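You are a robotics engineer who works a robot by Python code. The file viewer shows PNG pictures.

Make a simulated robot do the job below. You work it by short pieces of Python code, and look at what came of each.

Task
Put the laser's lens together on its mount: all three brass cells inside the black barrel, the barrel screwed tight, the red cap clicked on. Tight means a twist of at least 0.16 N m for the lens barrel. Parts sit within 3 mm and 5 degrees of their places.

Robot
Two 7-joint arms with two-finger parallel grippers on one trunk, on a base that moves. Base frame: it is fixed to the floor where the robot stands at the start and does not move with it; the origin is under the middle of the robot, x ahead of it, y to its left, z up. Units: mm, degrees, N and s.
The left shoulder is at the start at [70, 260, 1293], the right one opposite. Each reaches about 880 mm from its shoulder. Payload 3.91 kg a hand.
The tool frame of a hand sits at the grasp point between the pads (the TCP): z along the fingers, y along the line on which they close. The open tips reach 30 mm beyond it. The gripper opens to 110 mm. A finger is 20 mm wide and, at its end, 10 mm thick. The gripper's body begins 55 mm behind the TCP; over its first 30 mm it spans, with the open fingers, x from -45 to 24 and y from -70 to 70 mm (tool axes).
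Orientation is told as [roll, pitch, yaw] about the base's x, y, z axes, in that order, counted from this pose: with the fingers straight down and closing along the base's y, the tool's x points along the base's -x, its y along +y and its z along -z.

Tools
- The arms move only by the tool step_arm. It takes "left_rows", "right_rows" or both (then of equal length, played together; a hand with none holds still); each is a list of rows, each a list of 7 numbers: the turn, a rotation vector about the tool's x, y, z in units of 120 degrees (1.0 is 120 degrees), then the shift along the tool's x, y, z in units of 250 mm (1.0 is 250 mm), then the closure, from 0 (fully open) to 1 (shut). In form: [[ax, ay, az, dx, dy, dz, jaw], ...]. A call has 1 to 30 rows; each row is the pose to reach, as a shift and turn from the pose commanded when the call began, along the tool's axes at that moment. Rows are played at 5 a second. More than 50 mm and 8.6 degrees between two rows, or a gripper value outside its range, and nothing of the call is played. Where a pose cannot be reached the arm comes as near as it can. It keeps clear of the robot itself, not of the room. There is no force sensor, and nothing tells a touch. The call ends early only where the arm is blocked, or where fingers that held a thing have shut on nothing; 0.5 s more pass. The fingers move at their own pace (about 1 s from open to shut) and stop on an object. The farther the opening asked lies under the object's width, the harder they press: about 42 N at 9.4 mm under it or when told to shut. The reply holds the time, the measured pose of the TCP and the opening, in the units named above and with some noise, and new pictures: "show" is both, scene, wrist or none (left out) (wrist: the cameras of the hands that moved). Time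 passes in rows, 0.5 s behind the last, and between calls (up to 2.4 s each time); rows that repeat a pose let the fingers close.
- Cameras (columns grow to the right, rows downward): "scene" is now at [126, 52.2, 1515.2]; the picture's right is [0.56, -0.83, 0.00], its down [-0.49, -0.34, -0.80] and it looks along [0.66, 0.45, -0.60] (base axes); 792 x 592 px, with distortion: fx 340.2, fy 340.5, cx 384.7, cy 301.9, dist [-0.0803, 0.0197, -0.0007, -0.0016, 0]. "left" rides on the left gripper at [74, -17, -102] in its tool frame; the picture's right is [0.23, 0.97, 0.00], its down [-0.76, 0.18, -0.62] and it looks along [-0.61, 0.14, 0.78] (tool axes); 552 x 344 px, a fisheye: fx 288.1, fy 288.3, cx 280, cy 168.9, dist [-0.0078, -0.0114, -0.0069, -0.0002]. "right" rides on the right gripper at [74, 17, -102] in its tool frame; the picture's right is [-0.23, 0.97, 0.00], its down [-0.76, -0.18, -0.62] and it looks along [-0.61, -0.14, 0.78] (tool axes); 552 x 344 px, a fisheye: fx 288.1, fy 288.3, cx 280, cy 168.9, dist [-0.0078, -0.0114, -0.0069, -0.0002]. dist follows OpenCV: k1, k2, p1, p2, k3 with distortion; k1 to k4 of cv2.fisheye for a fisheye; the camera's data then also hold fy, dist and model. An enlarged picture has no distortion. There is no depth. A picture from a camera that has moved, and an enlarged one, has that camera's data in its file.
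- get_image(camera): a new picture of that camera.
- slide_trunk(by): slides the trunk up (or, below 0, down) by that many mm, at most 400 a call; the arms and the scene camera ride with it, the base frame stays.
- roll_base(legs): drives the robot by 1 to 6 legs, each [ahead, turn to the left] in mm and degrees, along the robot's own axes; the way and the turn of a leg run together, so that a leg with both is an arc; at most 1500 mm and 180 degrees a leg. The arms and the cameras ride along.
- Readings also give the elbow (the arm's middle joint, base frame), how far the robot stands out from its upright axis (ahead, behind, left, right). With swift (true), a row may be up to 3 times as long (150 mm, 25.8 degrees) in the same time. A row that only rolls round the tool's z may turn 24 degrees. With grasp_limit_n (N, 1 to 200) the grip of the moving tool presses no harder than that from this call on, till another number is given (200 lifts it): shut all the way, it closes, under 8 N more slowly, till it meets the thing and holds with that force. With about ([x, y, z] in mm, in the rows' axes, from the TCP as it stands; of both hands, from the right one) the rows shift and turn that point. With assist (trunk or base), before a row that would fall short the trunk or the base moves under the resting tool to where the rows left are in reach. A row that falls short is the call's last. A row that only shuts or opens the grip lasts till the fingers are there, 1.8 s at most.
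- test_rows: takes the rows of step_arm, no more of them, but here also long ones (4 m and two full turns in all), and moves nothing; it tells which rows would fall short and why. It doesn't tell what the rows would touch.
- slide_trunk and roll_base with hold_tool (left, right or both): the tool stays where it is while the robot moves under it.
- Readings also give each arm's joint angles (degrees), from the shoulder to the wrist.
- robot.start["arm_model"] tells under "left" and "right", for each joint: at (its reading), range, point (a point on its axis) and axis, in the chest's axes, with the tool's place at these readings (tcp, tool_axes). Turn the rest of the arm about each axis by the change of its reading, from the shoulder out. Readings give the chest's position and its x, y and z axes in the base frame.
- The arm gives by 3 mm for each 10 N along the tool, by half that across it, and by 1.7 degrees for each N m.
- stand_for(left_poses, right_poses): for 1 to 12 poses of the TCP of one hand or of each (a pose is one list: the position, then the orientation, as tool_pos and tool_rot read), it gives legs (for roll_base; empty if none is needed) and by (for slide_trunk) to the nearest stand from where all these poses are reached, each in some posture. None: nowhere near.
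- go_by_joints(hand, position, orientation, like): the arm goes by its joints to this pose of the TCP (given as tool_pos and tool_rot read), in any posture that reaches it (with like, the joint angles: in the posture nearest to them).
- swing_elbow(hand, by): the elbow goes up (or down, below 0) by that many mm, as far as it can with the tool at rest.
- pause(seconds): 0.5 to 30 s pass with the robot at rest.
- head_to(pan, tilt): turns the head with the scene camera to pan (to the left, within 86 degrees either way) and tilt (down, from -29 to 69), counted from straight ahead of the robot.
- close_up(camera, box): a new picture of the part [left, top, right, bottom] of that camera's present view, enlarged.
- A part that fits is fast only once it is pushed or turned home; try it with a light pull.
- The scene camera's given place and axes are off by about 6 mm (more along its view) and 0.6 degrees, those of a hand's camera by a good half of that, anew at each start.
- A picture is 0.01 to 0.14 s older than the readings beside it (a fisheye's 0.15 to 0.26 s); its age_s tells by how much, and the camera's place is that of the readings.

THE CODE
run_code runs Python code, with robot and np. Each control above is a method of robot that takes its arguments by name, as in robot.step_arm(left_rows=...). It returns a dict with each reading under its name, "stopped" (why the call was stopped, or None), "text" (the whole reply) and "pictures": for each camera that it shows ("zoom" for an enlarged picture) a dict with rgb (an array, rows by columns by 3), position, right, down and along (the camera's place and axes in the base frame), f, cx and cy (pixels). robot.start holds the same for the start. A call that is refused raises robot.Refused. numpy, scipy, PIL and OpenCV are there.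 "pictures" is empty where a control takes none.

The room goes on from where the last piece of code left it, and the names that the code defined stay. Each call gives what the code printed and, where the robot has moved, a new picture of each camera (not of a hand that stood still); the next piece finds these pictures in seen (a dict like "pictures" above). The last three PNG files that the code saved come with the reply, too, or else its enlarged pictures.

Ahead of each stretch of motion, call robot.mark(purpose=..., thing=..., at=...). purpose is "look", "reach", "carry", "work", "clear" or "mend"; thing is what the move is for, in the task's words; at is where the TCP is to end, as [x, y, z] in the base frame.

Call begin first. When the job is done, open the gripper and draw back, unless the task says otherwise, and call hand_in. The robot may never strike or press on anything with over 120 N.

Request:
begin()

```text
The code runs in /workdir/runs/start0.
clock: 0.0
left_tool_pos: [380.2, 428.7, 1112.2]
left_tool_rot: [0.0, 0.0, 0.0]
left_grip_width: 109.6
left_joint angles: [-28.7, 126.5, 19.9, 129.5, -59.1, 15.5, 149.4]
left_elbow: [207.5, 557.5, 1483.1]
right_tool_pos: [506.8, 5.8, 1167.7]
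right_tool_rot: [0.1, 0.0, 0.0]
right_grip_width: 109.9
right_joint angles: [128.0, -5.3, -122.4, 90.8, -52.9, 37.3, -172.5]
right_elbow: [375.6, -201.1, 1511.6]
trunk travel left (down, up): [-803.0, 137.0]
robot x, y, heading: [-0.1, -2.2, -0.2]
stands out: [553.0, 284.0, 642.0, 323.0]
chest position: [-0.1, 0.3, 1292.1]
chest axes: [[1.0, 0.0, -0.0002], [0.0, 1.0, -0.0002], [0.0002, 0.0002, 1.0]]
head pan, tilt: [34.3, 36.6]
at 0 s; pictures: scene, right, left
```

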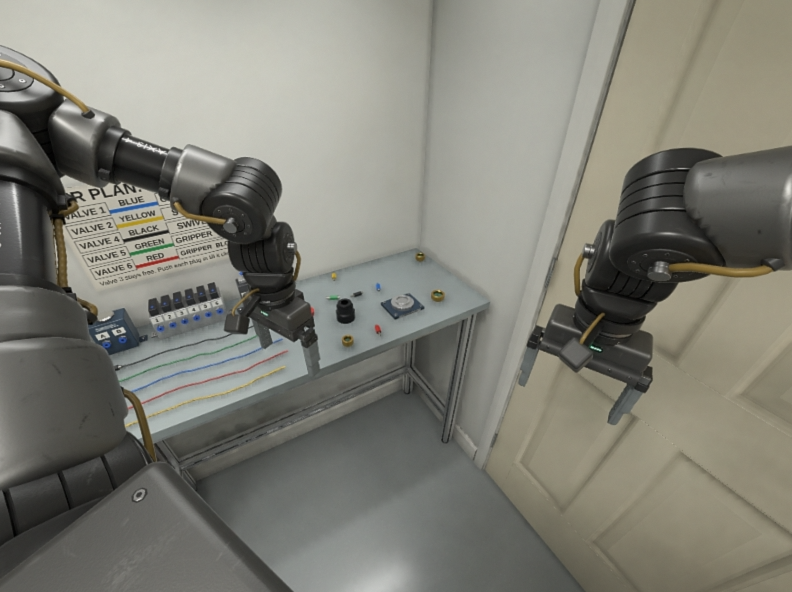

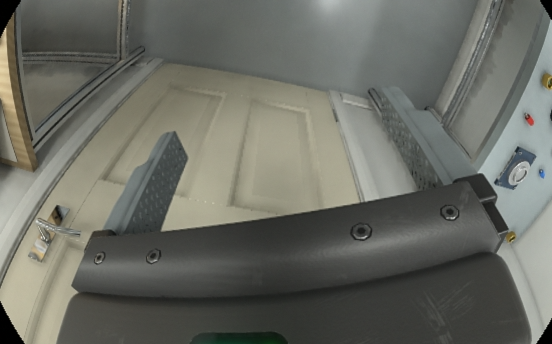

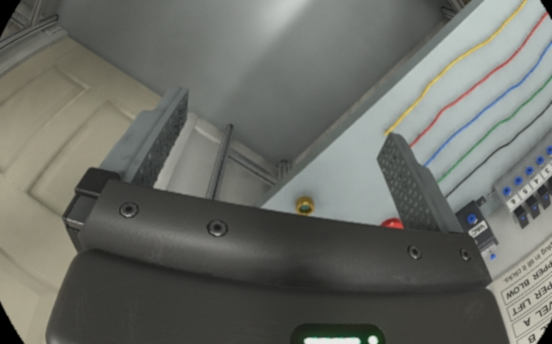

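```python
print(robot.start.keys())
print(robot.start['arm_model'])
for k,v in robot.start['pictures'].items():
    print(k, {a:b for a,b in v.items() if a!='rgb'})
r=robot.close_up(camera='scene', box=[290,230,490,380])
print(r['text'])
z=r['pictures']['zoom']; print({a:b for a,b in z.items() if a!='rgb'}, z['rgb'].shape)
```

```text
dict_keys(['stopped', 'text', 'clock', 'left_tool_pos', 'left_tool_rot', 'left_grip_width', 'left_joint angles', 'left_elbow', 'right_tool_pos', 'right_tool_rot', 'right_grip_width', 'right_joint angles', 'right_elbow', 'trunk travel left (down, up)', 'robot x, y, heading', 'stands out', 'chest position', 'chest axes', 'head pan, tilt', 'pictures', 'arm_model'])
{'left': {'at': [-28.72, 126.5, 19.9, 129.5, -59.07, 15.5, 149.37], 'range': [[-66.0, 170.0], [-23.0, 147.0], [-147.0, 147.0], [2.0, 144.0], [-84.0, 84.0], [-115.0, 115.0], [-172.0, 172.0]], 'point': [[69.8, 187.5, 0.1], [69.8, 259.9, 0.1], [102.2, 351.1, 59.4], [207.6, 557.7, 191.1], [362.3, 418.1, 84.4], [380.2, 428.7, 9.7], [380.2, 428.7, -45.3]], 'axis': [[0.0, -1.0, -0.0002], [0.877, 0.0001, -0.4804], [-0.2858, -0.8037, -0.5219], [-0.0647, 0.5595, -0.8263], [-0.8287, -0.4914, -0.2679], [-0.5101, 0.8601, 0.0002], [-0.0004, -0.0005, 1.0]], 'slides': [False, False, False, False, False, False, False], 'tcp': [380.2, 428.8, -180.3], 'tool_axes': [[-1.0, -0.0007, -0.0004], [-0.0007, 1.0, 0.0005], [0.0004, 0.0005, -1.0]]}, 'right': {'at': [128.0, -5.28, -122.43, 90.84, -52.94, 37.3, -172.46], 'range': [[-66.0, 170.0], [-23.0, 147.0], [-147.0, 147.0], [2.0, 144.0], [-84.0, 84.0], [-115.0, 115.0], [-172.0, 172.0]], 'point': [[69.8, -188.1, 0.0], [69.8, -260.4, 0.0], [158.9, -250.0, 69.6], [375.0, -199.6, 217.5], [459.2, -1.6, 125.1], [505.8, 4.6, 63.4], [505.8, 4.6, 8.4]], 'axis': [[0.0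, -1.0, -0.0002], [0.6158, 0.0002, -0.7879], [0.7846, 0.0919, 0.6132], [-0.5587, 0.5338, 0.6348], [0.7884, 0.1043, 0.6062], [-0.1313, 0.9913, 0.0003], [0.0002, 0.0003, -1.0]], 'slides': [False, False, False, False, False, False, False], 'tcp': [505.8, 4.6, -126.6], 'tool_axes': [[-1.0, 0.0, -0.0002], [0.0, 1.0, 0.0003], [0.0002, 0.0003, -1.0]]}}
scene {'position': array([ 126. ,   52.2, 1515.2]), 'right': array([ 5.642e-01, -8.256e-01,  1.000e-04]), 'down': array([-0.4929, -0.3369, -0.8022]), 'along': array([ 0.6624,  0.4526, -0.597 ]), 'f': 340.2, 'cx': 384.7, 'cy': 301.9, 'fy': 340.5, 'dist': array([-0.0803,  0.0197, -0.0007, -0.0016,  0.    ]), 'model': 'radial', 'age_s': 0.049}
right {'position': array([ 431.8,   21.2, 1266.8]), 'right': array([2.286e-01, 9.736e-01, 8.000e-04]), 'down': array([ 0.7615, -0.1793,  0.623 ]), 'along': array([ 0.6065, -0.1418, -0.7823]), 'f': 288.1, 'cx': 280.0, 'cy': 168.9, 'fy': 288.3, 'dist': array([-0.0078, -0.0114, -0.0069, -0.0002]), 'model': 'fisheye', 'age_s': 0.219}
left {'position': array([ 307.1,  411.8, 1215. ]), 'right': array([-2.257e-01,  9.742e-01,  1.000e-04]), 'down': array([0.7618, 0.1765, 0.6233]), 'along': array([ 0.6072,  0.1407, -0.782 ]), 'f': 288.1, 'cx': 280.0, 'cy': 168.9, 'fy': 288.3, 'dist': array([-0.0078, -0.0114, -0.0069, -0.0002]), 'model': 'fisheye', 'age_s': 0.231}
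3.87 times; it has an f, cx and cy of its own
{'position': array([ 126. ,   52.2, 1515.2]), 'right': array([ 5.642e-01, -8.256e-01,  1.000e-04]), 'down': array([-0.4929, -0.3369, -0.8022]), 'along': array([ 0.6624,  0.4526, -0.597 ]), 'f': 1317.7, 'cx': 374.2, 'cy': 281.2, 'age_s': 0.049} (588, 792, 3)
at 0 s; pictures: 002_zoom.png
```

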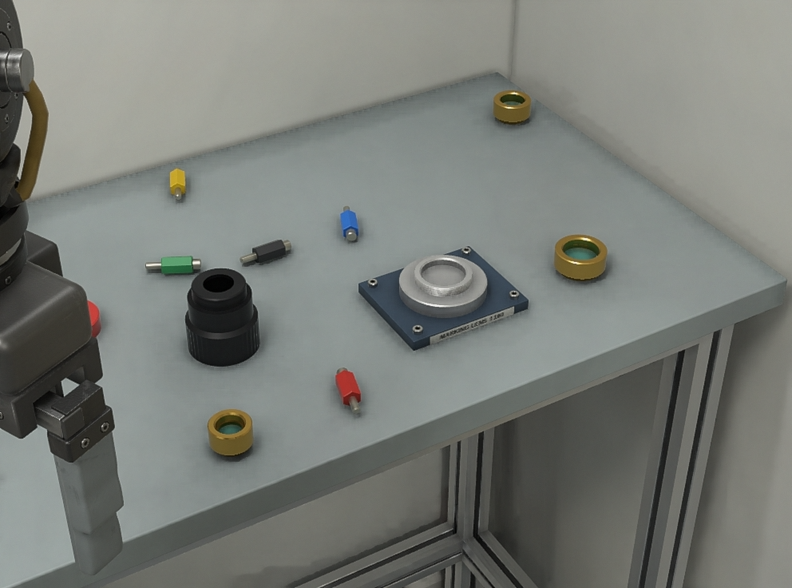

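```python
from PIL import Image
import cv2
Z={}
def zoom(name,cam,box,save=True):
    r=robot.close_up(camera=cam, box=box)
    z=r['pictures']['zoom']; Z[name]=z
    if save: Image.fromarray(z['rgb']).save(name+'.png')
    return z
z=zoom('mount','scene',[370,275,450,335]);print(z['f'],z['cx'],z['cy'])
z=zoom('barrel','scene',[300,290,380,350]);print(z['f'],z['cx'],z['cy'])
z=zoom('far','scene',[390,235,450,280]);print(z['f'],z['cx'],z['cy'])
```

```text
3323.0 147.4 263.0
3317.9 834.4 116.1
4401.7 -64.0 870.1
at 0 s; pictures: mount.png, barrel.png, far.png
```

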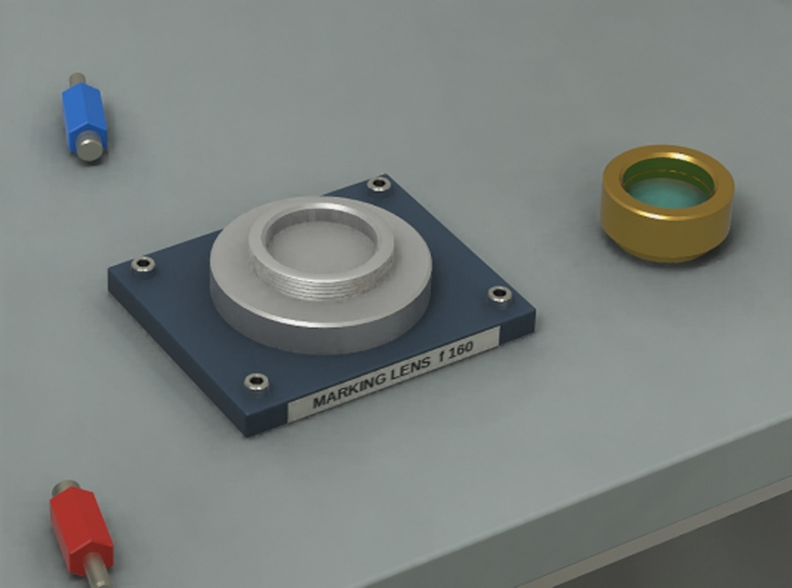

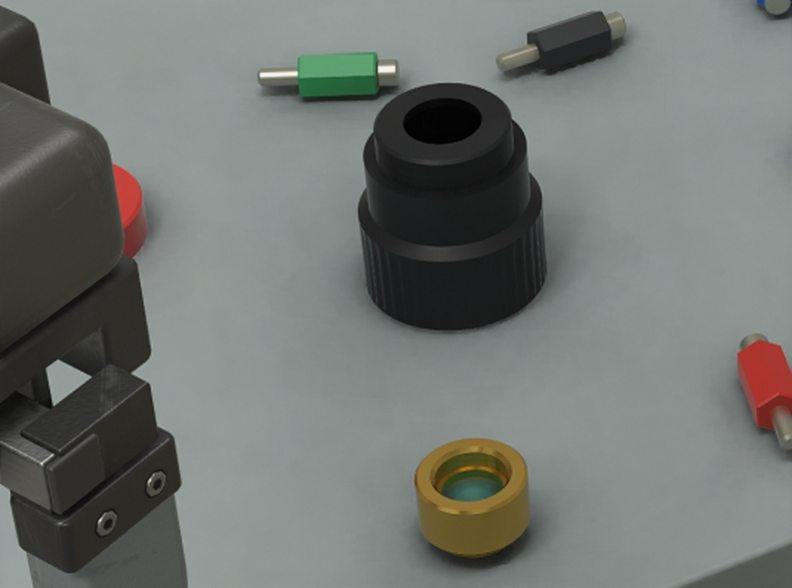

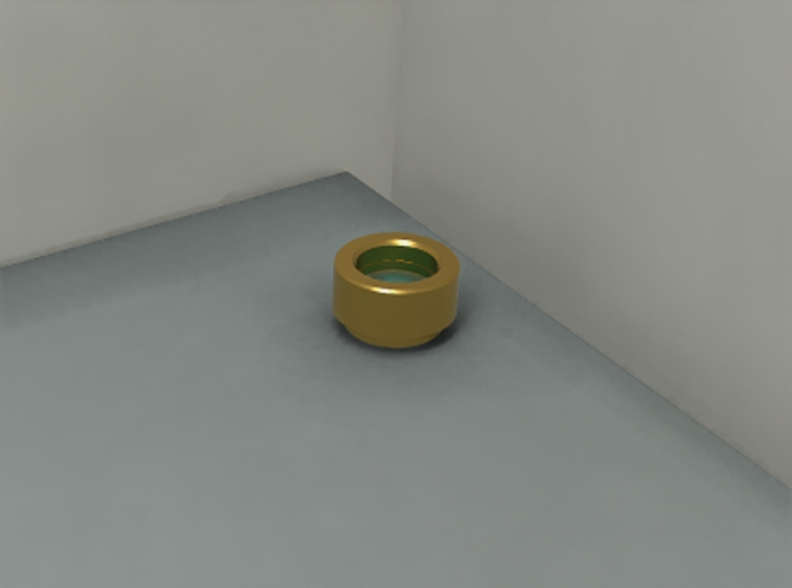

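```python
z=zoom('r1','right',[480,60,552,250]);print({a:b for a,b in z.items() if a!='rgb'},z['rgb'].shape)
z=zoom('l1','left',[270,170,420,260]);print({a:b for a,b in z.items() if a!='rgb'},z['rgb'].shape)
z=zoom('s1','scene',[60,170,330,460]);print({a:b for a,b in z.items() if a!='rgb'},z['rgb'].shape)
```

```text
{'position': array([ 431.8,   21.2, 1266.8]), 'right': array([2.286e-01, 9.736e-01, 8.000e-04]), 'down': array([ 0.7615, -0.1793,  0.623 ]), 'along': array([ 0.6065, -0.1418, -0.7823]), 'f': 498.9, 'cx': -338.6, 'cy': 323.3, 'age_s': 0.219} (552, 552, 3)
{'position': array([ 307.1,  411.8, 1215. ]), 'right': array([-2.257e-01,  9.742e-01,  1.000e-04]), 'down': array([0.7618, 0.1765, 0.6233]), 'along': array([ 0.6072,  0.1407, -0.782 ]), 'f': 938.9, 'cx': 33.6, 'cy': 105.7, 'age_s': 0.231} (552, 552, 3)
{'position': array([ 126. ,   52.2, 1515.2]), 'right': array([ 5.642e-01, -8.256e-01,  1.000e-04]), 'down': array([-0.4929, -0.3369, -0.8022]), 'along': array([ 0.6624,  0.4526, -0.597 ]), 'f': 644.0, 'cx': 776.9, 'cy': 265.9, 'age_s': 0.049} (588, 792, 3)
at 0 s; pictures: r1.png, l1.png, s1.png
```

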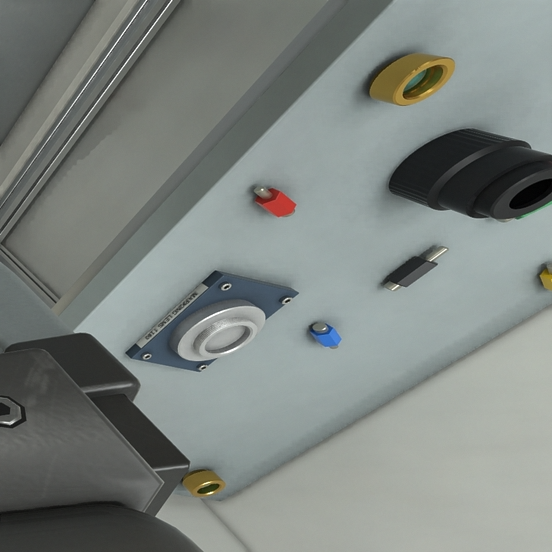

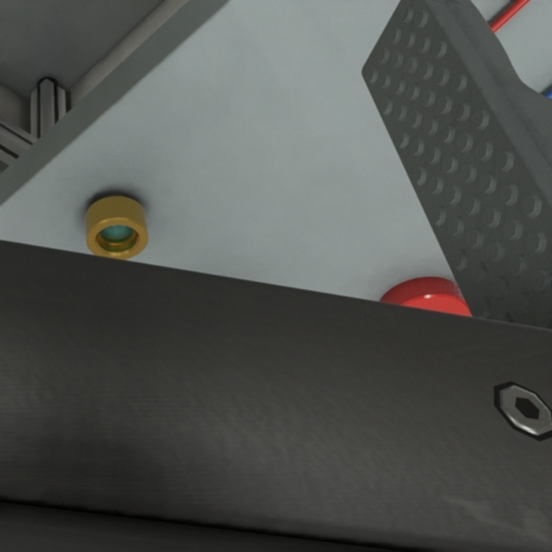

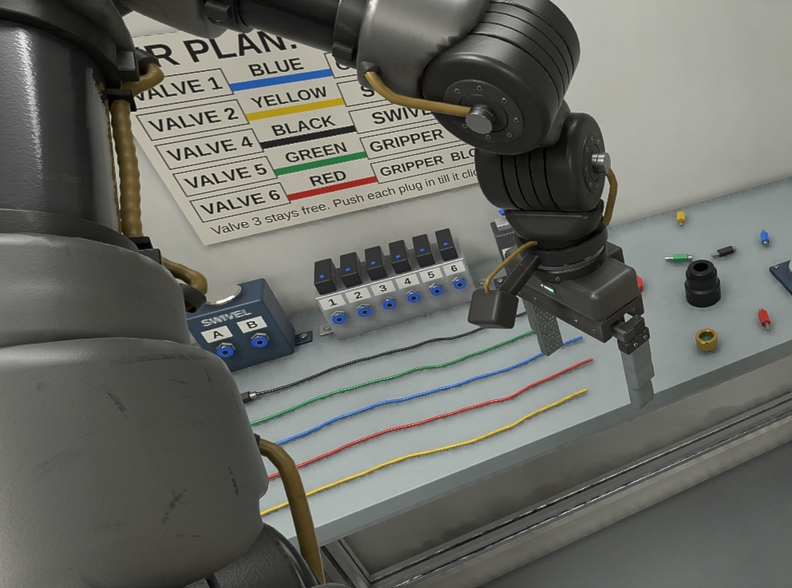

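```python
def ray(p,u,v):
    if 'dist' in p:
        K=np.array([[p['f'],0,p['cx']],[0,p['fy'],p['cy']],[0,0,1.]])
        pt=np.array([[[u,v]]],float)
        if p['model']=='fisheye': x,y=cv2.fisheye.undistortPoints(pt,K,np.array(p['dist']))[0,0]
        else: x,y=cv2.undistortPoints(pt,K,np.array(p['dist']))[0,0]
    else:
        x=(u-p['cx'])/p['f'];y=(v-p['cy'])/p['f']
    d=np.array(p['along'])+x*np.array(p['right'])+y*np.array(p['down'])
    return np.array(p['position'],float),d/np.linalg.norm(d)
def tri(*rays):
    A=np.zeros((3,3));b=np.zeros(3)
    for o,d in rays:
        M=np.eye(3)-np.outer(d,d);A+=M;b+=M@o
    X=np.linalg.solve(A,b)
    return X.round(1),[round(float(np.linalg.norm(np.cross(X-o,d))),1) for o,d in rays]
def onz(p,u,v,z):
    o,d=ray(p,u,v);return o+d*(z-o[2])/d[2]
def proj(p,X):
    X=np.atleast_2d(X).astype(float)-p['position']
    C=np.stack([X@p['right'],X@p['down'],X@p['along']],1)
    if 'dist' in p:
        K=np.array([[p['f'],0,p['cx']],[0,p['fy'],p['cy']],[0,0,1.]])
        if p['model']=='fisheye': return cv2.fisheye.projectPoints(C[None],np.zeros(3),np.zeros(3),K,np.array(p['dist']))[0][0]
        return cv2.projectPoints(C,np.zeros(3),np.zeros(3),K,np.array(p['dist']))[0][:,0]
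    return np.stack([p['cx']+p['f']*C[:,0]/C[:,2],p['cy']+p['f']*C[:,1]/C[:,2]],1)
np.set_printoptions(suppress=True,precision=2,linewidth=150)
print('small top',tri(ray(Z['barrel'],472,474),ray(Z['l1'],118,239),ray(Z['r1'],424,80)))
print('small top',tri(ray(Z['barrel'],472,474),ray(Z['l1'],118,239)))
print('mount top',tri(ray(Z['mount'],321,241),ray(Z['r1'],227,337)))
print('far top',tri(ray(Z['far'],397,262),ray(Z['r1'],208,488)))
print('barrel top',tri(ray(Z['barrel'],442,121),ray(Z['r1'],530,191)))
print('screw FL',tri(ray(Z['mount'],256,381),ray(Z['r1'],227,287)))
print('screw FR',tri(ray(Z['mount'],500,293),ray(Z['r1'],147,357)))
print('screw BL',tri(ray(Z['mount'],143,263),ray(Z['r1'],288,299)))
print('screw BR',tri(ray(Z['mount'],379,183),ray(Z['r1'],203,367)))
```

```text
small top (array([640.3, 530.9, 878.6]), [5.9, 4.0, 2.0])
small top (array([651. , 536.7, 866.2]), [4.3, 4.3])
mount top (array([861.3, 486.7, 892.9]), [2.7, 2.7])
far top (array([1149. ,  584.4,  889.9]), [4.1, 4.1])
barrel top (array([719.9, 599.5, 922.4]), [3.1, 3.1])
screw FL (array([807.6, 476. , 877.9]), [3.9, 3.9])
screw FR (array([889.3, 435.8, 877.7]), [3.8, 3.8])
screw BL (array([835.5, 537.4, 879.6]), [3.4, 3.4])
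screw BR (array([918. , 498.3, 878.6]), [3.6, 3.6])
at 0 s; pictures: none, as the robot has not moved
```

```python
S0=robot.start['pictures']['scene']
z0=zoom('all','scene',[290,230,490,380],save=False)
T=864
for n,(u,v) in dict(FR=(787,278),BR=(497,72),front=(140,531),back=(60,197)).items(): print(n,onz(z0,u,v,T))
for n,(u,v) in dict(front2=(141,438),frontR=(490,301)).items(): print(n,onz(S0,u,v,T))
for n,(u,v) in dict(floor1=(484,469),floor2=(580,590),floor3=(455,432),leg=(444,443),leg2=(409,393),wallb=(300,430)).items(): print(n,onz(S0,u,v,0))
print('big',onz(Z['mount'],668,182,T+18),'mid',onz(Z['far'],397,262,T+18),'small',onz(Z['barrel'],472,474,T+18),'cap',onz(Z['barrel'],100,195,T+15))
print('mount',onz(Z['mount'],321,241,892),'barrel',onz(Z['barrel'],442,121,922))
```

```text
FR [1045.69  265.37  864.  ]
BR [1225.91  647.26  864.  ]
front [533.43 517.69 864.  ]
back [793.43 852.82 864.  ]
front2 [148.42 701.08 864.  ]
frontR [1045.44  266.29  864.  ]
floor1 [1008.16  104.3     0.  ]
floor2 [ 767.64 -366.46    0.  ]
floor3 [1109.19  299.09    0.  ]
leg [1024.72  317.58    0.  ]
leg2 [1188.63  615.63    0.  ]
wallb [681.62 944.68   0.  ]
big [962.48 415.68 882.  ] mid [1154.39  589.69  882.  ] small [633.27 521.34 882.  ] cap [668.95 700.   879.  ]
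mount [858.16 485.83 892.  ] barrel [715.98 597.35 922.  ]
at 0 s; pictures: 009_zoom.png
```

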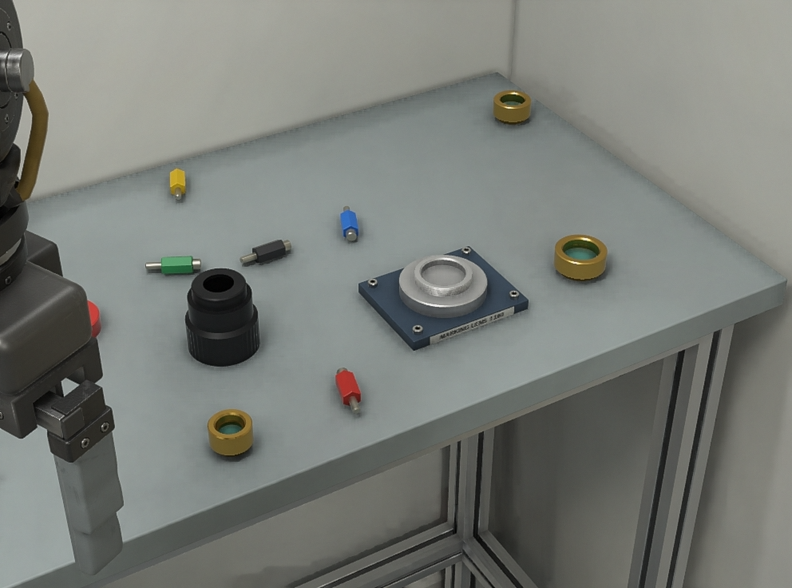

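```python
for i in range(4):
    r=robot.get_image(camera='right')
    p=r['pictures']['right']
    print({k:v for k,v in r.items() if k not in('pictures',)}, p['position'],p['along'])
print(robot.test_rows(right_rows=[[0,0,0,0.3,-0.8,0.8,0]]))
P=[[962,416,900,0,0,40],[1154,590,900,0,0,40],[1154,590,980,0,0,40],[858,486,1020,0,0,40],[633,521,900,0,0,40],[716,597,910,0,0,40],[669,700,900,0,0,40]]
print(robot.stand_for(right_poses=P))
print(robot.stand_for(left_poses=P))
```

```text
{'stopped': None, 'text': 'taken', 'taken': ''} [ 431.8   21.2 1266.8] [ 0.61 -0.14 -0.78]
{'stopped': None, 'text': 'taken', 'taken': ''} [ 431.8   21.2 1266.8] [ 0.61 -0.14 -0.78]
{'stopped': None, 'text': 'taken', 'taken': ''} [ 431.8   21.2 1266.8] [ 0.61 -0.14 -0.78]
{'stopped': None, 'text': 'taken', 'taken': ''} [ 431.8   21.2 1266.8] [ 0.61 -0.14 -0.78]
{'stopped': None, 'text': 'right hand would fall short: row 1 (row 1: joint 3, 7 at its end (1 is at the shoulder); short by 25.0 mm and 0.0 degrees; the last pose is in reach with the trunk moved by -100.0 mm; with assist the robot looks for a place from which the rows are in reach)', 'right hand would fall short': 'row 1 (row 1: joint 3, 7 at its end (1 is at the shoulder); short by 25.0 mm and 0.0 degrees; the last pose is in reach with the trunk moved by -100.0 mm; with assist the robot looks for a place from which the rows are in reach)', 'pictures': {}}
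{'stopped': None, 'text': 'legs: [[0.0, 33.7], [540.8, 0.0], [0.0, 26.3]]\nby: -200.0', 'legs': [[0.0, 33.7], [540.8, 0.0], [0.0, 26.3]], 'by': -200.0, 'pictures': {}}
{'stopped': None, 'text': 'legs: [[600.0, 0.0], [0.0, -15.0]]\nby: -100.0', 'legs': [[600.0, 0.0], [0.0, -15.0]], 'by': -100.0, 'pictures': {}}
at 0 s; pictures: scene
```

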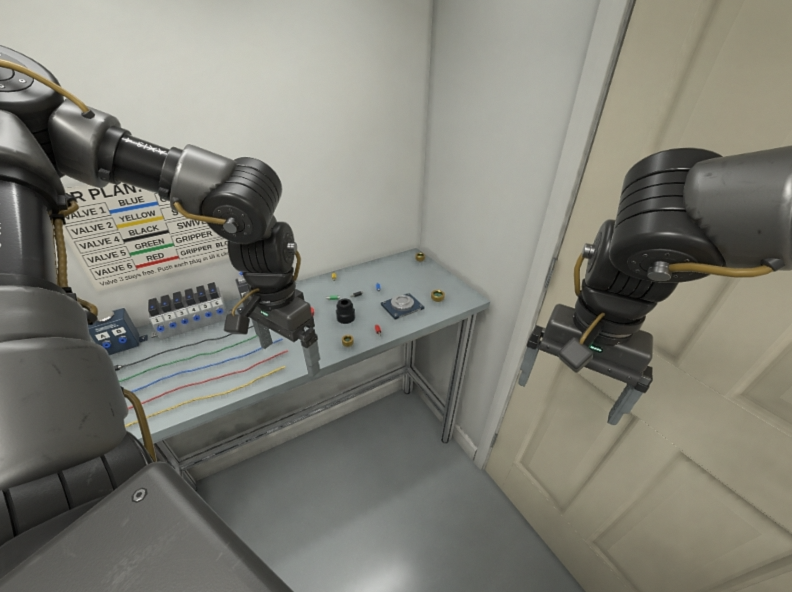

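```python
from scipy.spatial.transform import Rotation as Ro
from scipy.optimize import least_squares
AM=robot.start['arm_model']
def fk(side,q):
    m=AM[side];R=np.eye(3);t=np.zeros(3);pts=[]
    for i in range(7):
        p=np.array(m['point'][i]);a=np.array(m['axis'][i]);a=a/np.linalg.norm(a)
        pts.append(R@p+t)
        Ri=Ro.from_rotvec(a*np.radians(q[i]-m['at'][i])).as_matrix()
        t=R@(p-Ri@p)+t;R=R@Ri
    return R@np.array(m['tcp'])+t,R@np.array(m['tool_axes']).T,np.array(pts)
R0=np.diag([-1.,1,-1])
def Rm(rpy): return Ro.from_euler('xyz',rpy,degrees=True).as_matrix()@R0
def rpy(R): return Ro.from_matrix(R@R0).as_euler('xyz',degrees=True)
def ik(side,p,R,q0,w=0.002):
    rg=np.array(AM[side]['range'])
    q0=np.clip(q0,rg[:,0]+1e-3,rg[:,1]-1e-3)
    def f(q):
        pp,RR,_=fk(side,q)
        return np.r_[pp-p,200*Ro.from_matrix(RR@R.T).as_rotvec(),w*(q-q0)]
    s=least_squares(f,q0,bounds=(rg[:,0],rg[:,1]),max_nfev=60)
    return s.x,np.linalg.norm(s.fun[:6])
def follow(side,q,p1,yaw1,n=12):
    p0,Ra,_=fk(side,q);y0=rpy(Ra)[2]
    for k in range(1,n+1):
        q,e=ik(side,p0+(p1-p0)*k/n,Rm([0,0,y0+(yaw1-y0)*k/n]),q,0.02)
    return q,e
H=np.radians(64.1);nU=np.array([np.cos(H),np.sin(H)]);nW=np.array([-np.sin(H),np.cos(H)])
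def uw(X): return np.array([X[:2]@nU,X[:2]@nW])
parts=dict(big=(962,416,895),m1=(858,486,960),mid=(1154,590,895),midup=(1154,590,950),m2=(858,486,980),small=(633,521,895),m3=(858,486,1000),barrel=(716,597,910),m4=(858,486,1010),cap=(669,700,895),m5=(858,486,1000))
def study(side,u,w,hd,dz,yaws):
    b=u*nU+w*nW;Rz=Ro.from_euler('z',hd,degrees=True).as_matrix();c=np.r_[b,1292+dz]
    q=np.array(AM[side]['at'])
    for i,(n,P) in enumerate(parts.items()):
        yaw=yaws[i] if hasattr(yaws,'__len__') else yaws
        q,e=follow(side,q,Rz.T@(np.array(P)-c),yaw-hd,8)
        el=Rz@fk(side,q)[2][3]+c
        print(n,q.round(0),round(e,1),'elbow uw',uw(el).round(0),round(el[2]))
study('right',390,-330,64,-130,30)
print()
study('left',390,-480,25,-130,30)
```

```text
big [ 125.   46. -145.  129.  -54.    2. -164.] 0.0 elbow uw [ 700. -850.] 1298
m1 [ 128.   28. -133.  129.  -53.   12. -143.] 0.0 elbow uw [ 745. -747.] 1357
mid [ 113.   32. -147.   78.  -47.   19. -172.] 73.3 elbow uw [ 773. -777.] 1268
midup [ 120.   32. -147.   81.  -50.   21. -172.] 76.1 elbow uw [ 757. -780.] 1302
m2 [ 131.   28. -133.  129.  -52.   16. -143.] 0.0 elbow uw [ 733. -746.] 1375
small [ 117.   -8. -121.  122.  -48.    6. -111.] 0.0 elbow uw [ 799. -514.] 1314
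m3 [ 134.   28. -132.  129.  -53.   19. -143.] 0.0 elbow uw [ 722. -749.] 1386
barrel [ 117.    1. -126.  109.  -49.   15. -132.] 0.0 elbow uw [ 807. -574.] 1315
m4 [ 135.   28. -132.  129.  -53.   21. -143.] 0.0 elbow uw [ 716. -750.] 1392
cap [ 111.  -13. -129.   80.  -49.   27. -141.] 0.0 elbow uw [ 806. -483.] 1274
m5 [ 134.   28. -133.  129.  -52.   19. -143.] 0.0 elbow uw [ 721. -747.] 1388

big [-66. 147.  54. 124. -41.   5. 172.] 100.5 elbow uw [ 965. -374.] 1280
m1 [-66. 141.  68. 128. -68.  18. 172.] 63.1 elbow uw [ 969. -340.] 1279
mid [-66. 147.  49.  95. -37.  11. 160.] 128.5 elbow uw [ 966. -373.] 1278
midup [-66. 147.  57.  92. -46.  14. 159.] 113.9 elbow uw [ 965. -375.] 1282
m2 [-66. 141.  74. 127. -73.  22. 172.] 63.5 elbow uw [ 968. -341.] 1282
small [-48. 147. -13. 144. -10.  -1. 155.] 89.9 elbow uw [ 939. -319.] 1348
m3 [-66. 142.  79. 126. -78.  25. 172.] 63.2 elbow uw [ 967. -343.] 1285
barrel [-39. 147.  -2. 144. -23.  -5. 164.] 17.3 elbow uw [ 912. -303.] 1388
m4 [-66. 142.  81. 126. -81.  27. 172.] 62.8 elbow uw [ 966. -345.] 1287
cap [-20. 114.  -4. 136. -56.  -2. 144.] 0.0 elbow uw [ 890. -105.] 1293
m5 [-66. 142.  79. 126. -78.  25. 172.] 63.2 elbow uw [ 967. -343.] 1285
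at 0 s; pictures: none, as the robot has not moved
```

```python
rng=np.random.default_rng(0)
def sols(side,P,yaw,u,w,hd,dz,N=40):
    b=u*nU+w*nW;Rz=Ro.from_euler('z',hd,degrees=True).as_matrix();c=np.r_[b,1292+dz]
    rg=np.array(AM[side]['range']);out=[]
    for k in range(N):
        q,e=ik(side,Rz.T@(np.array(P)-c),Rm([0,0,yaw-hd]),rng.uniform(rg[:,0],rg[:,1]))
        if e<0.5:
            el=Rz@fk(side,q)[2][3]+c;out.append((el[2],q,uw(el)))
    out.sort(key=lambda a:a[0])
    for z,q,e in out: print(q.round(0),e.round(0),round(z))
import time;t=time.time()
print('mount');sols('right',(858,486,940),64,390,-330,64,-100,25)
print('mid');sols('right',(1154,590,895),30,390,-330,64,-100,25)
print(time.time()-t)
```

```text
mount
mid
[ 89.  30. -99.  35. -84.   7. 129.] [ 801. -755.] 1182
[ 89.  30. -99.  35. -84.   7. 129.] [ 801. -755.] 1182
[ 89.  30. -99.  35. -84.   7. 129.] [ 801. -755.] 1182
[ 89.  30. -99.  35. -84.   7. 129.] [ 801. -755.] 1182
[  90.   30. -104.   37.  -82.   11.  131.] [ 800. -757.] 1187
[  91.   31. -107.   38.  -81.   13.  133.] [ 800. -758.] 1190
[  92.   31. -109.   40.  -79.   15.  134.] [ 800. -759.] 1193
[  92.   31. -111.   40.  -79.   16.  135.] [ 799. -759.] 1195
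[  96.    6.  120.   47.   70.   25. -111.] [ 833. -655.] 1213
[  98.   30. -130.   49.  -66.   28.  147.] [ 797. -761.] 1222
[ 105.    9.  147.   60.   40.   40. -136.] [ 825. -667.] 1262
2.8975703716278076
at 0 s; pictures: none, as the robot has not moved
```

```python
def ik6(side,p,R,q0,w=0.002):
    rg=np.array(AM[side]['range']).copy();rg[6]=[-720,720]
    q0=np.clip(q0,rg[:,0]+1e-3,rg[:,1]-1e-3)
    def f(q):
        pp,RR,_=fk(side,q)
        return np.r_[pp-p,200*Ro.from_matrix(RR@R.T).as_rotvec(),w*(q-q0)]
    s=least_squares(f,q0,bounds=(rg[:,0],rg[:,1]),max_nfev=80)
    return s.x,np.linalg.norm(s.fun[:6])
def sols(side,P,yaw,u,w,hd,dz,N=40):
    b=u*nU+w*nW;Rz=Ro.from_euler('z',hd,degrees=True).as_matrix();c=np.r_[b,1292+dz]
    rg=np.array(AM[side]['range']);out=[]
    for k in range(N):
        q,e=ik6(side,Rz.T@(np.array(P)-c),Rm([0,0,yaw-hd]),rng.uniform(rg[:,0],rg[:,1]))
        q[6]=(q[6]+180)%360-180
        if e<0.5 and all(np.abs(q-o[1]).max()>12 for o in out):
            el=Rz@fk(side,q)[2][3]+c;out.append((el[2],q,uw(el)))
    out.sort(key=lambda a:a[1][4])
    for z,q,e in out: print('  ',q.round(0),e.round(0),round(z))
for n,P in [('mount',(858,486,940)),('big',(962,416,895)),('mid',(1154,590,895)),('small',(633,521,895))]:
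    print('R',n);sols('right',P,64,390,-330,64,-100,50)
for n,P in [('mount',(858,486,940)),('big',(962,416,895)),('small',(633,521,895))]:
    print('L',n);sols('left',P,64,390,-330,64,-100,50)
```

```text
R mount
   [  97.   36.  -97.  128.  -84.    3. -179.] [ 780. -791.] 1230
   [ 106.   35. -111.  128.  -73.    4. -179.] [ 777. -782.] 1274
   [ 122.   25. -137.  128.  -48.    5. -177.] [ 769. -735.] 1359
R big
   [ 90.  57. -98. 127. -84.  -4. 159.] [ 691. -891.] 1189
   [ 103.   55. -117.  127.  -73.   -3.  160.] [ 697. -884.] 1233
   [ 111.   52. -130.  127.  -64.   -3.  160.] [ 703. -873.] 1265
   [-63. 132.  39. 127. -56.  -2. 161.] [ 710. -857.] 1294
   [ 120.   45. -147.  127.  -50.   -2.  161.] [ 715. -845.] 1312
   [-54. 145.  17. 128. -34.  -1. 162.] [ 731. -798.] 1356
   [119. -10. 144. 128.  36.  -1. 167.] [ 801. -546.] 1352
   [105. -21. 120. 127.  62.  -3. 169.] [ 813. -478.] 1273
R mid
   [  90.   30. -104.   37.  -82.   11.   97.] [ 800. -757.] 1187
   [  94.   31. -116.   43.  -75.   20.  104.] [ 799. -761.] 1202
   [ 101.   29. -139.   53.  -58.   33.  119.] [ 797. -758.] 1236
   [ 105.    9.  147.   60.   40.   40. -170.] [ 825. -667.] 1262
   [ 102.    7.  137.   56.   53.   35. -160.] [ 829. -659.] 1244
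   [  91.    6.  106.   39.   80.   14. -135.] [ 833. -658.] 1191
R small
   [  90.   -1.  -97.  119.  -84.   -3. -150.] [ 837. -555.] 1188
   [ 102.   -4. -111.  120.  -65.   -0. -148.] [ 829. -538.] 1259
   [ 117.  -12. -129.  121.  -39.    3. -145.] [ 793. -487.] 1341
L mount
L big
L small
   [  90.   -4.  -97.  115.  -84.   -3. -151.] [ 836. -128.] 1188
   [  98.   -6. -106.  116.  -72.   -0. -149.] [ 831. -137.] 1236
   [ 107.   -9. -116.  117.  -57.    3. -147.] [ 818. -156.] 1286
   [ 115.  -13. -125.  118.  -44.    4. -145.] [ 797. -182.] 1327
at 0 s; pictures: none, as the robot has not moved
```

```python
for st in [(400,-300,75,30),(420,-380,70,130)]:
  print(st)
  for n,P in [('mount',(858,486,940)),('big',(962,416,895)),('mid',(1154,590,895)),('small',(633,521,895))]:
    print('R',n);sols('right',P,64,*st,50)
```

```text
(400, -300, 75, 30)
R mount
   [ 69.  56. -90. 130. -84. -20. 174.] [ 793. -790.] 1236
   [  78.   55. -103.  130.  -76.  -20.  174.] [ 804. -785.] 1266
   [  88.   53. -118.  130.  -67.  -19.  174.] [ 817. -775.] 1298
   [ 104.   43. -147.  130.  -45.  -19.  175.] [ 846. -727.] 1369
   [104. -10. 147. 130.  37. -19. 178.] [ 872. -423.] 1390
   [ 91. -23. 123. 130.  63. -19. 179.] [ 847. -353.] 1312
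R big
   [ 21.  70. -40. 120. -84. -25. 140.] [ 657. -870.] 1190
   [ 45.  75. -73. 121. -71. -23. 141.] [ 681. -875.] 1237
   [ 56.  75. -88. 121. -67. -22. 142.] [ 690. -874.] 1252
   [  70.   75. -106.  121.  -62.  -22.  143.] [ 702. -870.] 1270
   [  83.   73. -123.  121.  -56.  -21.  143.] [ 715. -865.] 1289
   [ 100.   67. -147.  122.  -45.  -20.  145.] [ 743. -848.] 1323
   [ 99.  16. 147. 122.  32. -18. 159.] [ 893. -591.] 1355
   [ 92.   6. 134. 121.  49. -20. 162.] [ 897. -532.] 1310
   [ 71.  -6. 106. 120.  84. -25. 166.] [ 865. -463.] 1190
R mid
   [ 55.  46. -34.  33. -84. -37.  74.] [ 803. -753.] 1185
   [ 46.  37.  16.  33. -84. -78.  56.] [ 791. -730.] 1137
   [ 61.  49. -58.  38. -80. -18.  83.] [ 807. -759.] 1206
   [ 66.  50. -76.  42. -76.  -6.  90.] [ 810. -764.] 1222
   [ 71.  51. -89.  45. -72.   1.  95.] [ 813. -766.] 1235
   [  81.   51. -117.   52.  -59.   15.  108.] [ 821. -765.] 1267
   [  88.   49. -137.   57.  -46.   23.  119.] [ 829. -757.] 1292
   [  35.   22.   38.   61.  -31. -103.   -1.] [ 761. -655.] 1053
   [  33.   22.   23.   63.   19. -103.  -39.] [ 757. -653.] 1048
   [  92.   25.  147.   60.   37.   27. -177.] [ 881. -651.] 1307
   [  37.   24.   14.   57.   48. -103.  -62.] [ 773. -654.] 1064
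   [  87.   22.  134.   56.   51.   20. -164.] [ 884. -634.] 1283
   [  40.   24.   11.   51.   61. -102.  -74.] [ 787. -652.] 1077
   [  76.   18.  104.   44.   73.   -2. -142.] [ 878. -621.] 1230
   [ 45.  23.  12.  43.  74. -97. -88.] [ 807. -644.] 1098
R small
   [  78.   11. -115.  122.  -73.  -24. -149.] [ 886. -516.] 1232
   [  89.    4. -131.  123.  -54.  -22. -147.] [ 890. -471.] 1296
   [  95.   -3. -142.  123.  -41.  -20. -145.] [ 881. -433.] 1332
(420, -380, 70, 130)
R mount
   [ 58.  34. -93. 112. -79. -32. 171.] [ 814. -791.] 1248
   [  71.   32. -113.  113.  -65.  -28.  175.] [ 847. -774.] 1300
   [  80.   27. -129.  114.  -52.  -25.  178.] [ 870. -744.] 1343
   [   1.  -21.   24.  114.  -52. -115.   29.] [ 536. -506.] 1064
   [  89.   17. -147.  115.  -36.  -22. -177.] [ 890. -691.] 1388
   [  -2.    8.  -19.  116.   18. -112.    8.] [ 537. -671.] 1045
   [   1.   13.  -27.  115.   31. -113.    4.] [ 556. -699.] 1050
   [   7.   20.  -41.  114.   52. -115.   -2.] [ 592. -734.] 1064
R big
   [ 24.  48. -50. 107. -84. -42. 137.] [ 669. -883.] 1182
   [ 38.  52. -74. 108. -71. -36. 141.] [ 707. -895.] 1227
   [   8.  -19.   55.  109.  -68. -109.   17.] [ 573. -526.] 1062
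   [ 52.  53. -97. 109. -60. -33. 145.] [ 743. -893.] 1265
   [   2.  -16.   45.  110.  -51. -106.   11.] [ 542. -547.] 1053
   [  65.   50. -116.  110.  -50.  -30.  149.] [ 775. -880.] 1298
   [  72.   47. -129.  111.  -43.  -28.  152.] [ 798. -864.] 1319
   [  81.   39. -147.  111.  -30.  -26.  157.] [ 833. -828.] 1349
   [  81.  -10.  147.  111.   35.  -26. -176.] [ 876. -544.] 1338
   [  -9.    9.   -2.  111.   35. -105.  -25.] [ 496. -691.] 1047
   [  73.  -20.  130.  110.   50.  -30. -170.] [ 846. -493.] 1297
   [  -7.   14.  -10.  110.   51. -106.  -32.] [ 510. -720.] 1053
   [  -5.   18.  -17.  109.   63. -108.  -36.] [ 524. -742.] 1059
   [  -0.   26.  -31.  107.   83. -112.  -43.] [ 557. -778.] 1074
R mid
   [ 50.  31. -39.  30. -70. -38.  73.] [ 805. -784.] 1228
   [ 45.  29. -18.  32. -68. -54.  62.] [ 791. -781.] 1206
   [ 57.  33. -68.  33. -68. -16.  87.] [ 819. -785.] 1251
   [ 60.  34. -81.  35. -65.  -7.  94.] [ 824. -786.] 1262
   [ 38.  24.   5.  39. -61. -72.  46.] [ 769. -764.] 1172
   [ 64.  34. -96.  39. -61.   2. 103.] [ 829. -789.] 1276
   [  68.   34. -109.   43.  -55.    9.  111.] [ 835. -789.] 1289
   [  72.   34. -124.   48.  -46.   15.  121.] [ 843. -787.] 1306
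   [ 32.  16.  20.  51. -36. -86.  16.] [ 744. -724.] 1133
   [  78.   31. -144.   53.  -32.   22.  136.] [ 855. -775.] 1328
   [ 31.  13.  20.  56. -14. -89.  -4.] [ 737. -704.] 1122
   [ 33.   9.  16.  53.  30. -88. -42.] [ 752. -679.] 1128
   [  77.   10.  144.   50.   40.   19. -159.] [ 878. -679.] 1316
   [ 37.   8.  18.  48.  46. -84. -58.] [ 770. -667.] 1142
   [  71.    7.  123.   43.   56.    8. -141.] [ 869. -667.] 1287
   [ 48.   5.  36.  35.  65. -64. -86.] [ 815. -651.] 1189
   [  63.    5.   89.   32.   68.  -17. -118.] [ 854. -662.] 1250
R small
   [  51.   -0.  -96.   89.  -84.  -38. -175.] [ 805. -568.] 1184
   [  60.   -3. -110.   91.  -73.  -30. -169.] [ 832. -551.] 1228
   [  72.   -9. -128.   94.  -57.  -20. -160.] [ 850. -511.] 1288
   [  -0.  -11.  -27.   96.  -44. -105.   77.] [ 532. -543.] 1053
   [  82.  -21. -147.   97.  -36.  -13. -149.] [ 839. -446.] 1350
   [   1.   -7.  -36.   98.  -23. -103.   65.] [ 539. -566.] 1049
   [   2.   -4.  -42.   98.   -9. -103.   57.] [ 548. -578.] 1047
   [   6.   -1.  -54.   98.   19. -103.   41.] [ 571. -593.] 1048
   [  10.   -0.  -61.   97.   37. -104.   31.] [ 591. -596.] 1051
   [  21.   -0.  -80.   90.   78. -111.    8.] [ 650. -585.] 1070
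at 0 s; pictures: none, as the robot has not moved
```

```python
def draw(p,items,name,scale=1):
    im=np.ascontiguousarray(p['rgb'].copy())
    if scale!=1: im=cv2.resize(im,None,fx=scale,fy=scale,interpolation=cv2.INTER_CUBIC)
    for X,c in items:
        q=(proj(p,X)+0.5)*scale-0.5
        if len(q)==1: cv2.circle(im,tuple((q[0]*16).astype(int)),32,c,1,cv2.LINE_AA,4)
        else: cv2.polylines(im,[(q*16).astype(np.int32)],False,c,1,cv2.LINE_AA,4)
    Image.fromarray(im).save(name+'.png')
def circ(c,r,n=72):
    a=np.linspace(0,2*np.pi,n);return np.array(c,float)+np.c_[r*np.cos(a),r*np.sin(a),0*a]
z=zoom('g','scene',[500,200,720,440])
tc=np.array([505.8,4.6,1165.5])
def box(x0,x1,y,zz): return tc+np.array([[x0,-y,zz],[x1,-y,zz],[x1,y,zz],[x0,y,zz],[x0,-y,zz]])@R0.T
draw(z,[(box(-45,24,70,-55),(255,0,0)),(box(-45,24,70,-85),(0,255,0)),(box(-45,24,70,-110),(0,255,255)),(box(-10,10,55,30),(255,255,0)),(circ(tc+[0,0,190],55),(255,0,255))],'g')
z=zoom('fl','scene',[200,340,520,500])
z=zoom('l2','left',[430,130,552,344])
```

```text
at 0 s; pictures: g.png, fl.png, l2.png
```

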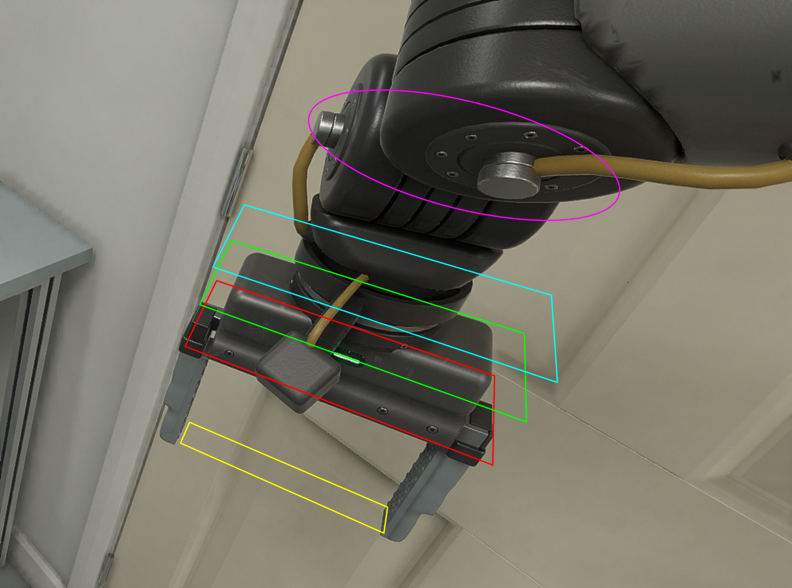

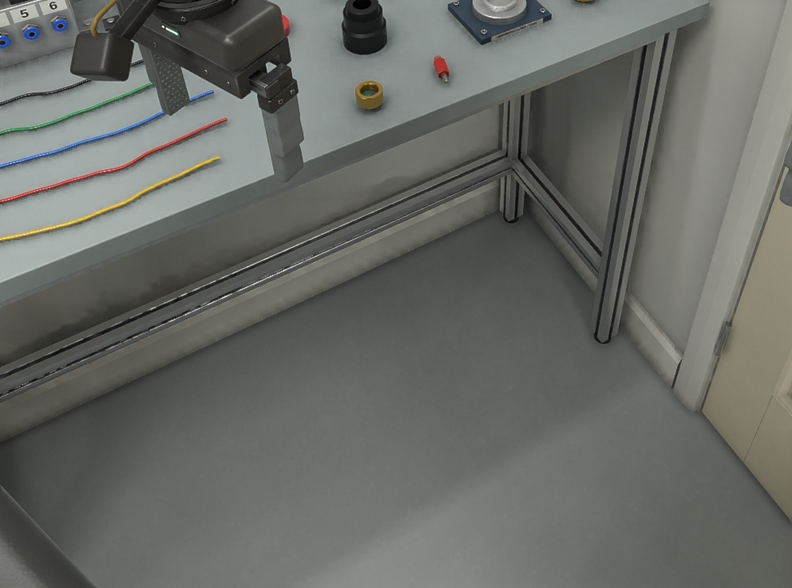

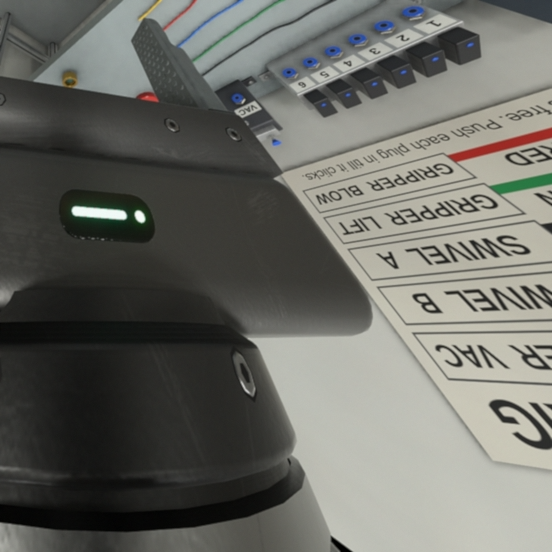

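```python
for n,(u,v) in dict(b1=(0,442),b2=(250,324),b3=(495,212),r1=(670,386),r2=(625,335),d1=(703,412),d2=(790,522),leg=(602,338),leg2=(511,218)).items(): print(n,uw(onz(Z['fl'],u,v,0)))
print('corner',[uw(onz(Z['far'],393,205,zz)) for zz in (864,850,840)], uw(onz(Z['far'],346,172,864)))
def fam(side,P,yaw,u,w,hd,dz,q3):
    b=u*nU+w*nW;Rz=Ro.from_euler('z',hd,degrees=True).as_matrix();c=np.r_[b,1292+dz]
    q,e=ik6(side,Rz.T@(np.array(P)-c),Rm([0,0,yaw-hd]),np.array([95,50,q3,100,-60,0,140.]),w=np.array([0,0,1,0,0,0,0])*0.3+0.0005)
    pts=fk(side,q)[2]@Rz.T+c
    return q,e,pts
for st in [(400,-200,80,-100),(420,-220,70,-100),(420,-220,70,0)]:
  print(st)
  for n,P in [('mount',(858,486,940)),('big',(962,416,895)),('mid',(1154,590,895)),('small',(633,521,895)),('cap',(669,700,895))]:
    for q3 in (-120,-145):
        q,e,pts=fam('right',P,64,*st,q3)
        print(n,q.round(0),round(e,1),'sh',uw(pts[1]).round(),'el',uw(pts[3]).round(),pts[3][2].round(),'j5',uw(pts[4]).round())
```

```text
b1 [1120.79  284.12]
b2 [1122.37 -184.59]
b3 [1115.37 -771.58]
r1 [ 595.91 -843.92]
r2 [ 721.75 -836.58]
d1 [ 527.3  -863.72]
d2 [ 316.4  -860.21]
leg [ 739.67 -792.06]
leg2 [1082.31 -794.63]
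corner [array([1091.96, -820.16]), array([1113.24, -835.84]), array([1128.44, -847.05])] [1117.36 -819.72]
(400, -200, 80, -100)
mount [ 133.   81. -135.  140.  -84.    2.  163.] 1.4 sh [ 538. -431.] el [ 710. -768.] 1230.0 j5 [ 810. -558.]
mount [ 141.   80. -145.  140.  -82.    2.  162.] 0.0 sh [ 538. -431.] el [ 708. -767.] 1241.0 j5 [ 810. -559.]
big [ 92. 102. -99. 124. -84.  -4. 128.] 1.9 sh [ 538. -431.] el [ 596. -807.] 1186.0 j5 [ 797. -689.]
big [  94.  102. -100.  124.  -84.   -4.  127.] 3.8 sh [ 538. -431.] el [ 594. -807.] 1183.0 j5 [ 796. -690.]
mid [  97.   63. -120.   42.  -76.   20.   86.] 0.0 sh [ 538. -431.] el [ 815. -691.] 1200.0 j5 [1037. -754.]
mid [ 108.   62. -145.   51.  -63.   31.   98.] 0.0 sh [ 538. -431.] el [ 813. -691.] 1227.0 j5 [1029. -741.]
small [ 117.   17. -147.  144.  -38.  -13.  211.] 24.9 sh [ 538. -431.] el [ 891. -430.] 1333.0 j5 [ 796. -318.]
small [ 117.   17. -147.  144.  -38.  -13.  211.] 24.9 sh [ 538. -431.] el [ 891. -430.] 1333.0 j5 [ 796. -318.]
cap [ 104.   31. -120.  114.  -65.    2.  186.] 0.0 sh [ 538. -431.] el [ 904. -509.] 1260.0 j5 [ 919. -296.]
cap [ 117.   21. -145.  115.  -40.    7.  190.] 0.0 sh [ 538. -431.] el [ 890. -455.] 1334.0 j5 [ 913. -298.]
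(420, -220, 70, -100)
mount [ 115.   63. -120.  138.  -77.    2.  169.] 0.0 sh [ 516. -472.] el [ 735. -774.] 1261.0 j5 [ 810. -559.]
mount [ 130.   55. -145.  138.  -61.    0.  168.] 0.0 sh [ 516. -472.] el [ 739. -751.] 1321.0 j5 [ 812. -559.]
big [ 110.   84. -120.  126.  -81.   -4.  137.] 0.0 sh [ 516. -472.] el [ 622. -836.] 1201.0 j5 [ 798. -687.]
big [ 132.   81. -145.  126.  -76.   -3.  138.] 0.0 sh [ 516. -472.] el [ 626. -834.] 1222.0 j5 [ 798. -687.]
mid [  96.   50. -120.   45.  -74.   20.   93.] 0.0 sh [ 516. -472.] el [ 807. -715.] 1206.0 j5 [1033. -753.]
mid [ 105.   48. -145.   55.  -58.   32.  108.] 0.0 sh [ 516. -472.] el [ 807. -711.] 1238.0 j5 [1022. -741.]
small [ 107.   11. -124.  144.  -58.  -12.  220.] 1.7 sh [ 516. -472.] el [ 884. -483.] 1287.0 j5 [ 760. -330.]
small [ 120.   -1. -145.  143.  -30.  -16.  216.] 0.0 sh [ 516. -472.] el [ 851. -410.] 1361.0 j5 [ 762. -329.]
cap [ 104.   15. -120.  106.  -61.    7.  185.] 0.0 sh [ 516. -472.] el [ 887. -503.] 1270.0 j5 [ 913. -297.]
cap [ 117.    3. -145.  108.  -33.   13.  193.] 0.0 sh [ 516. -472.] el [ 863. -439.] 1344.0 j5 [ 905. -300.]
(420, -220, 70, 0)
mount [  95.   61. -120.  131.  -69.  -14.  162.] 0.0 sh [ 516. -472.] el [ 754. -768.] 1295.0 j5 [ 830. -565.]
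mount [ 110.   54. -145.  131.  -52.  -14.  162.] 0.0 sh [ 516. -472.] el [ 777. -741.] 1351.0 j5 [ 830. -565.]
big [  89.   80. -120.  117.  -62.  -14.  130.] 0.0 sh [ 516. -472.] el [ 648. -827.] 1274.0 j5 [ 807. -698.]
big [ 108.   76. -145.  118.  -54.  -13.  132.] 0.0 sh [ 516. -472.] el [ 666. -821.] 1301.0 j5 [ 806. -696.]
mid [  82.   45. -120.   36.  -63.   24.   94.] 0.0 sh [ 516. -472.] el [ 821. -692.] 1239.0 j5 [1033. -749.]
mid [  91.   45. -145.   47.  -44.   34.  113.] 0.0 sh [ 516. -472.] el [ 822. -695.] 1270.0 j5 [1018. -741.]
small [  84.   15. -120.  134.  -70.  -25.  211.] 0.0 sh [ 516. -472.] el [ 891. -509.] 1241.0 j5 [ 774. -325.]
small [ 100.    2. -145.  133.  -39.  -26.  210.] 0.0 sh [ 516. -472.] el [ 891. -426.] 1331.0 j5 [ 774. -325.]
cap [  90.   14. -120.   97.  -60.   -3.  178.] 0.0 sh [ 516. -472.] el [ 895. -497.] 1279.0 j5 [ 926. -296.]
cap [ 103.    3. -145.  100.  -35.    5.  189.] 0.0 sh [ 516. -472.] el [ 890. -435.] 1350.0 j5 [ 916. -297.]
at 0 s; pictures: none, as the robot has not moved
```

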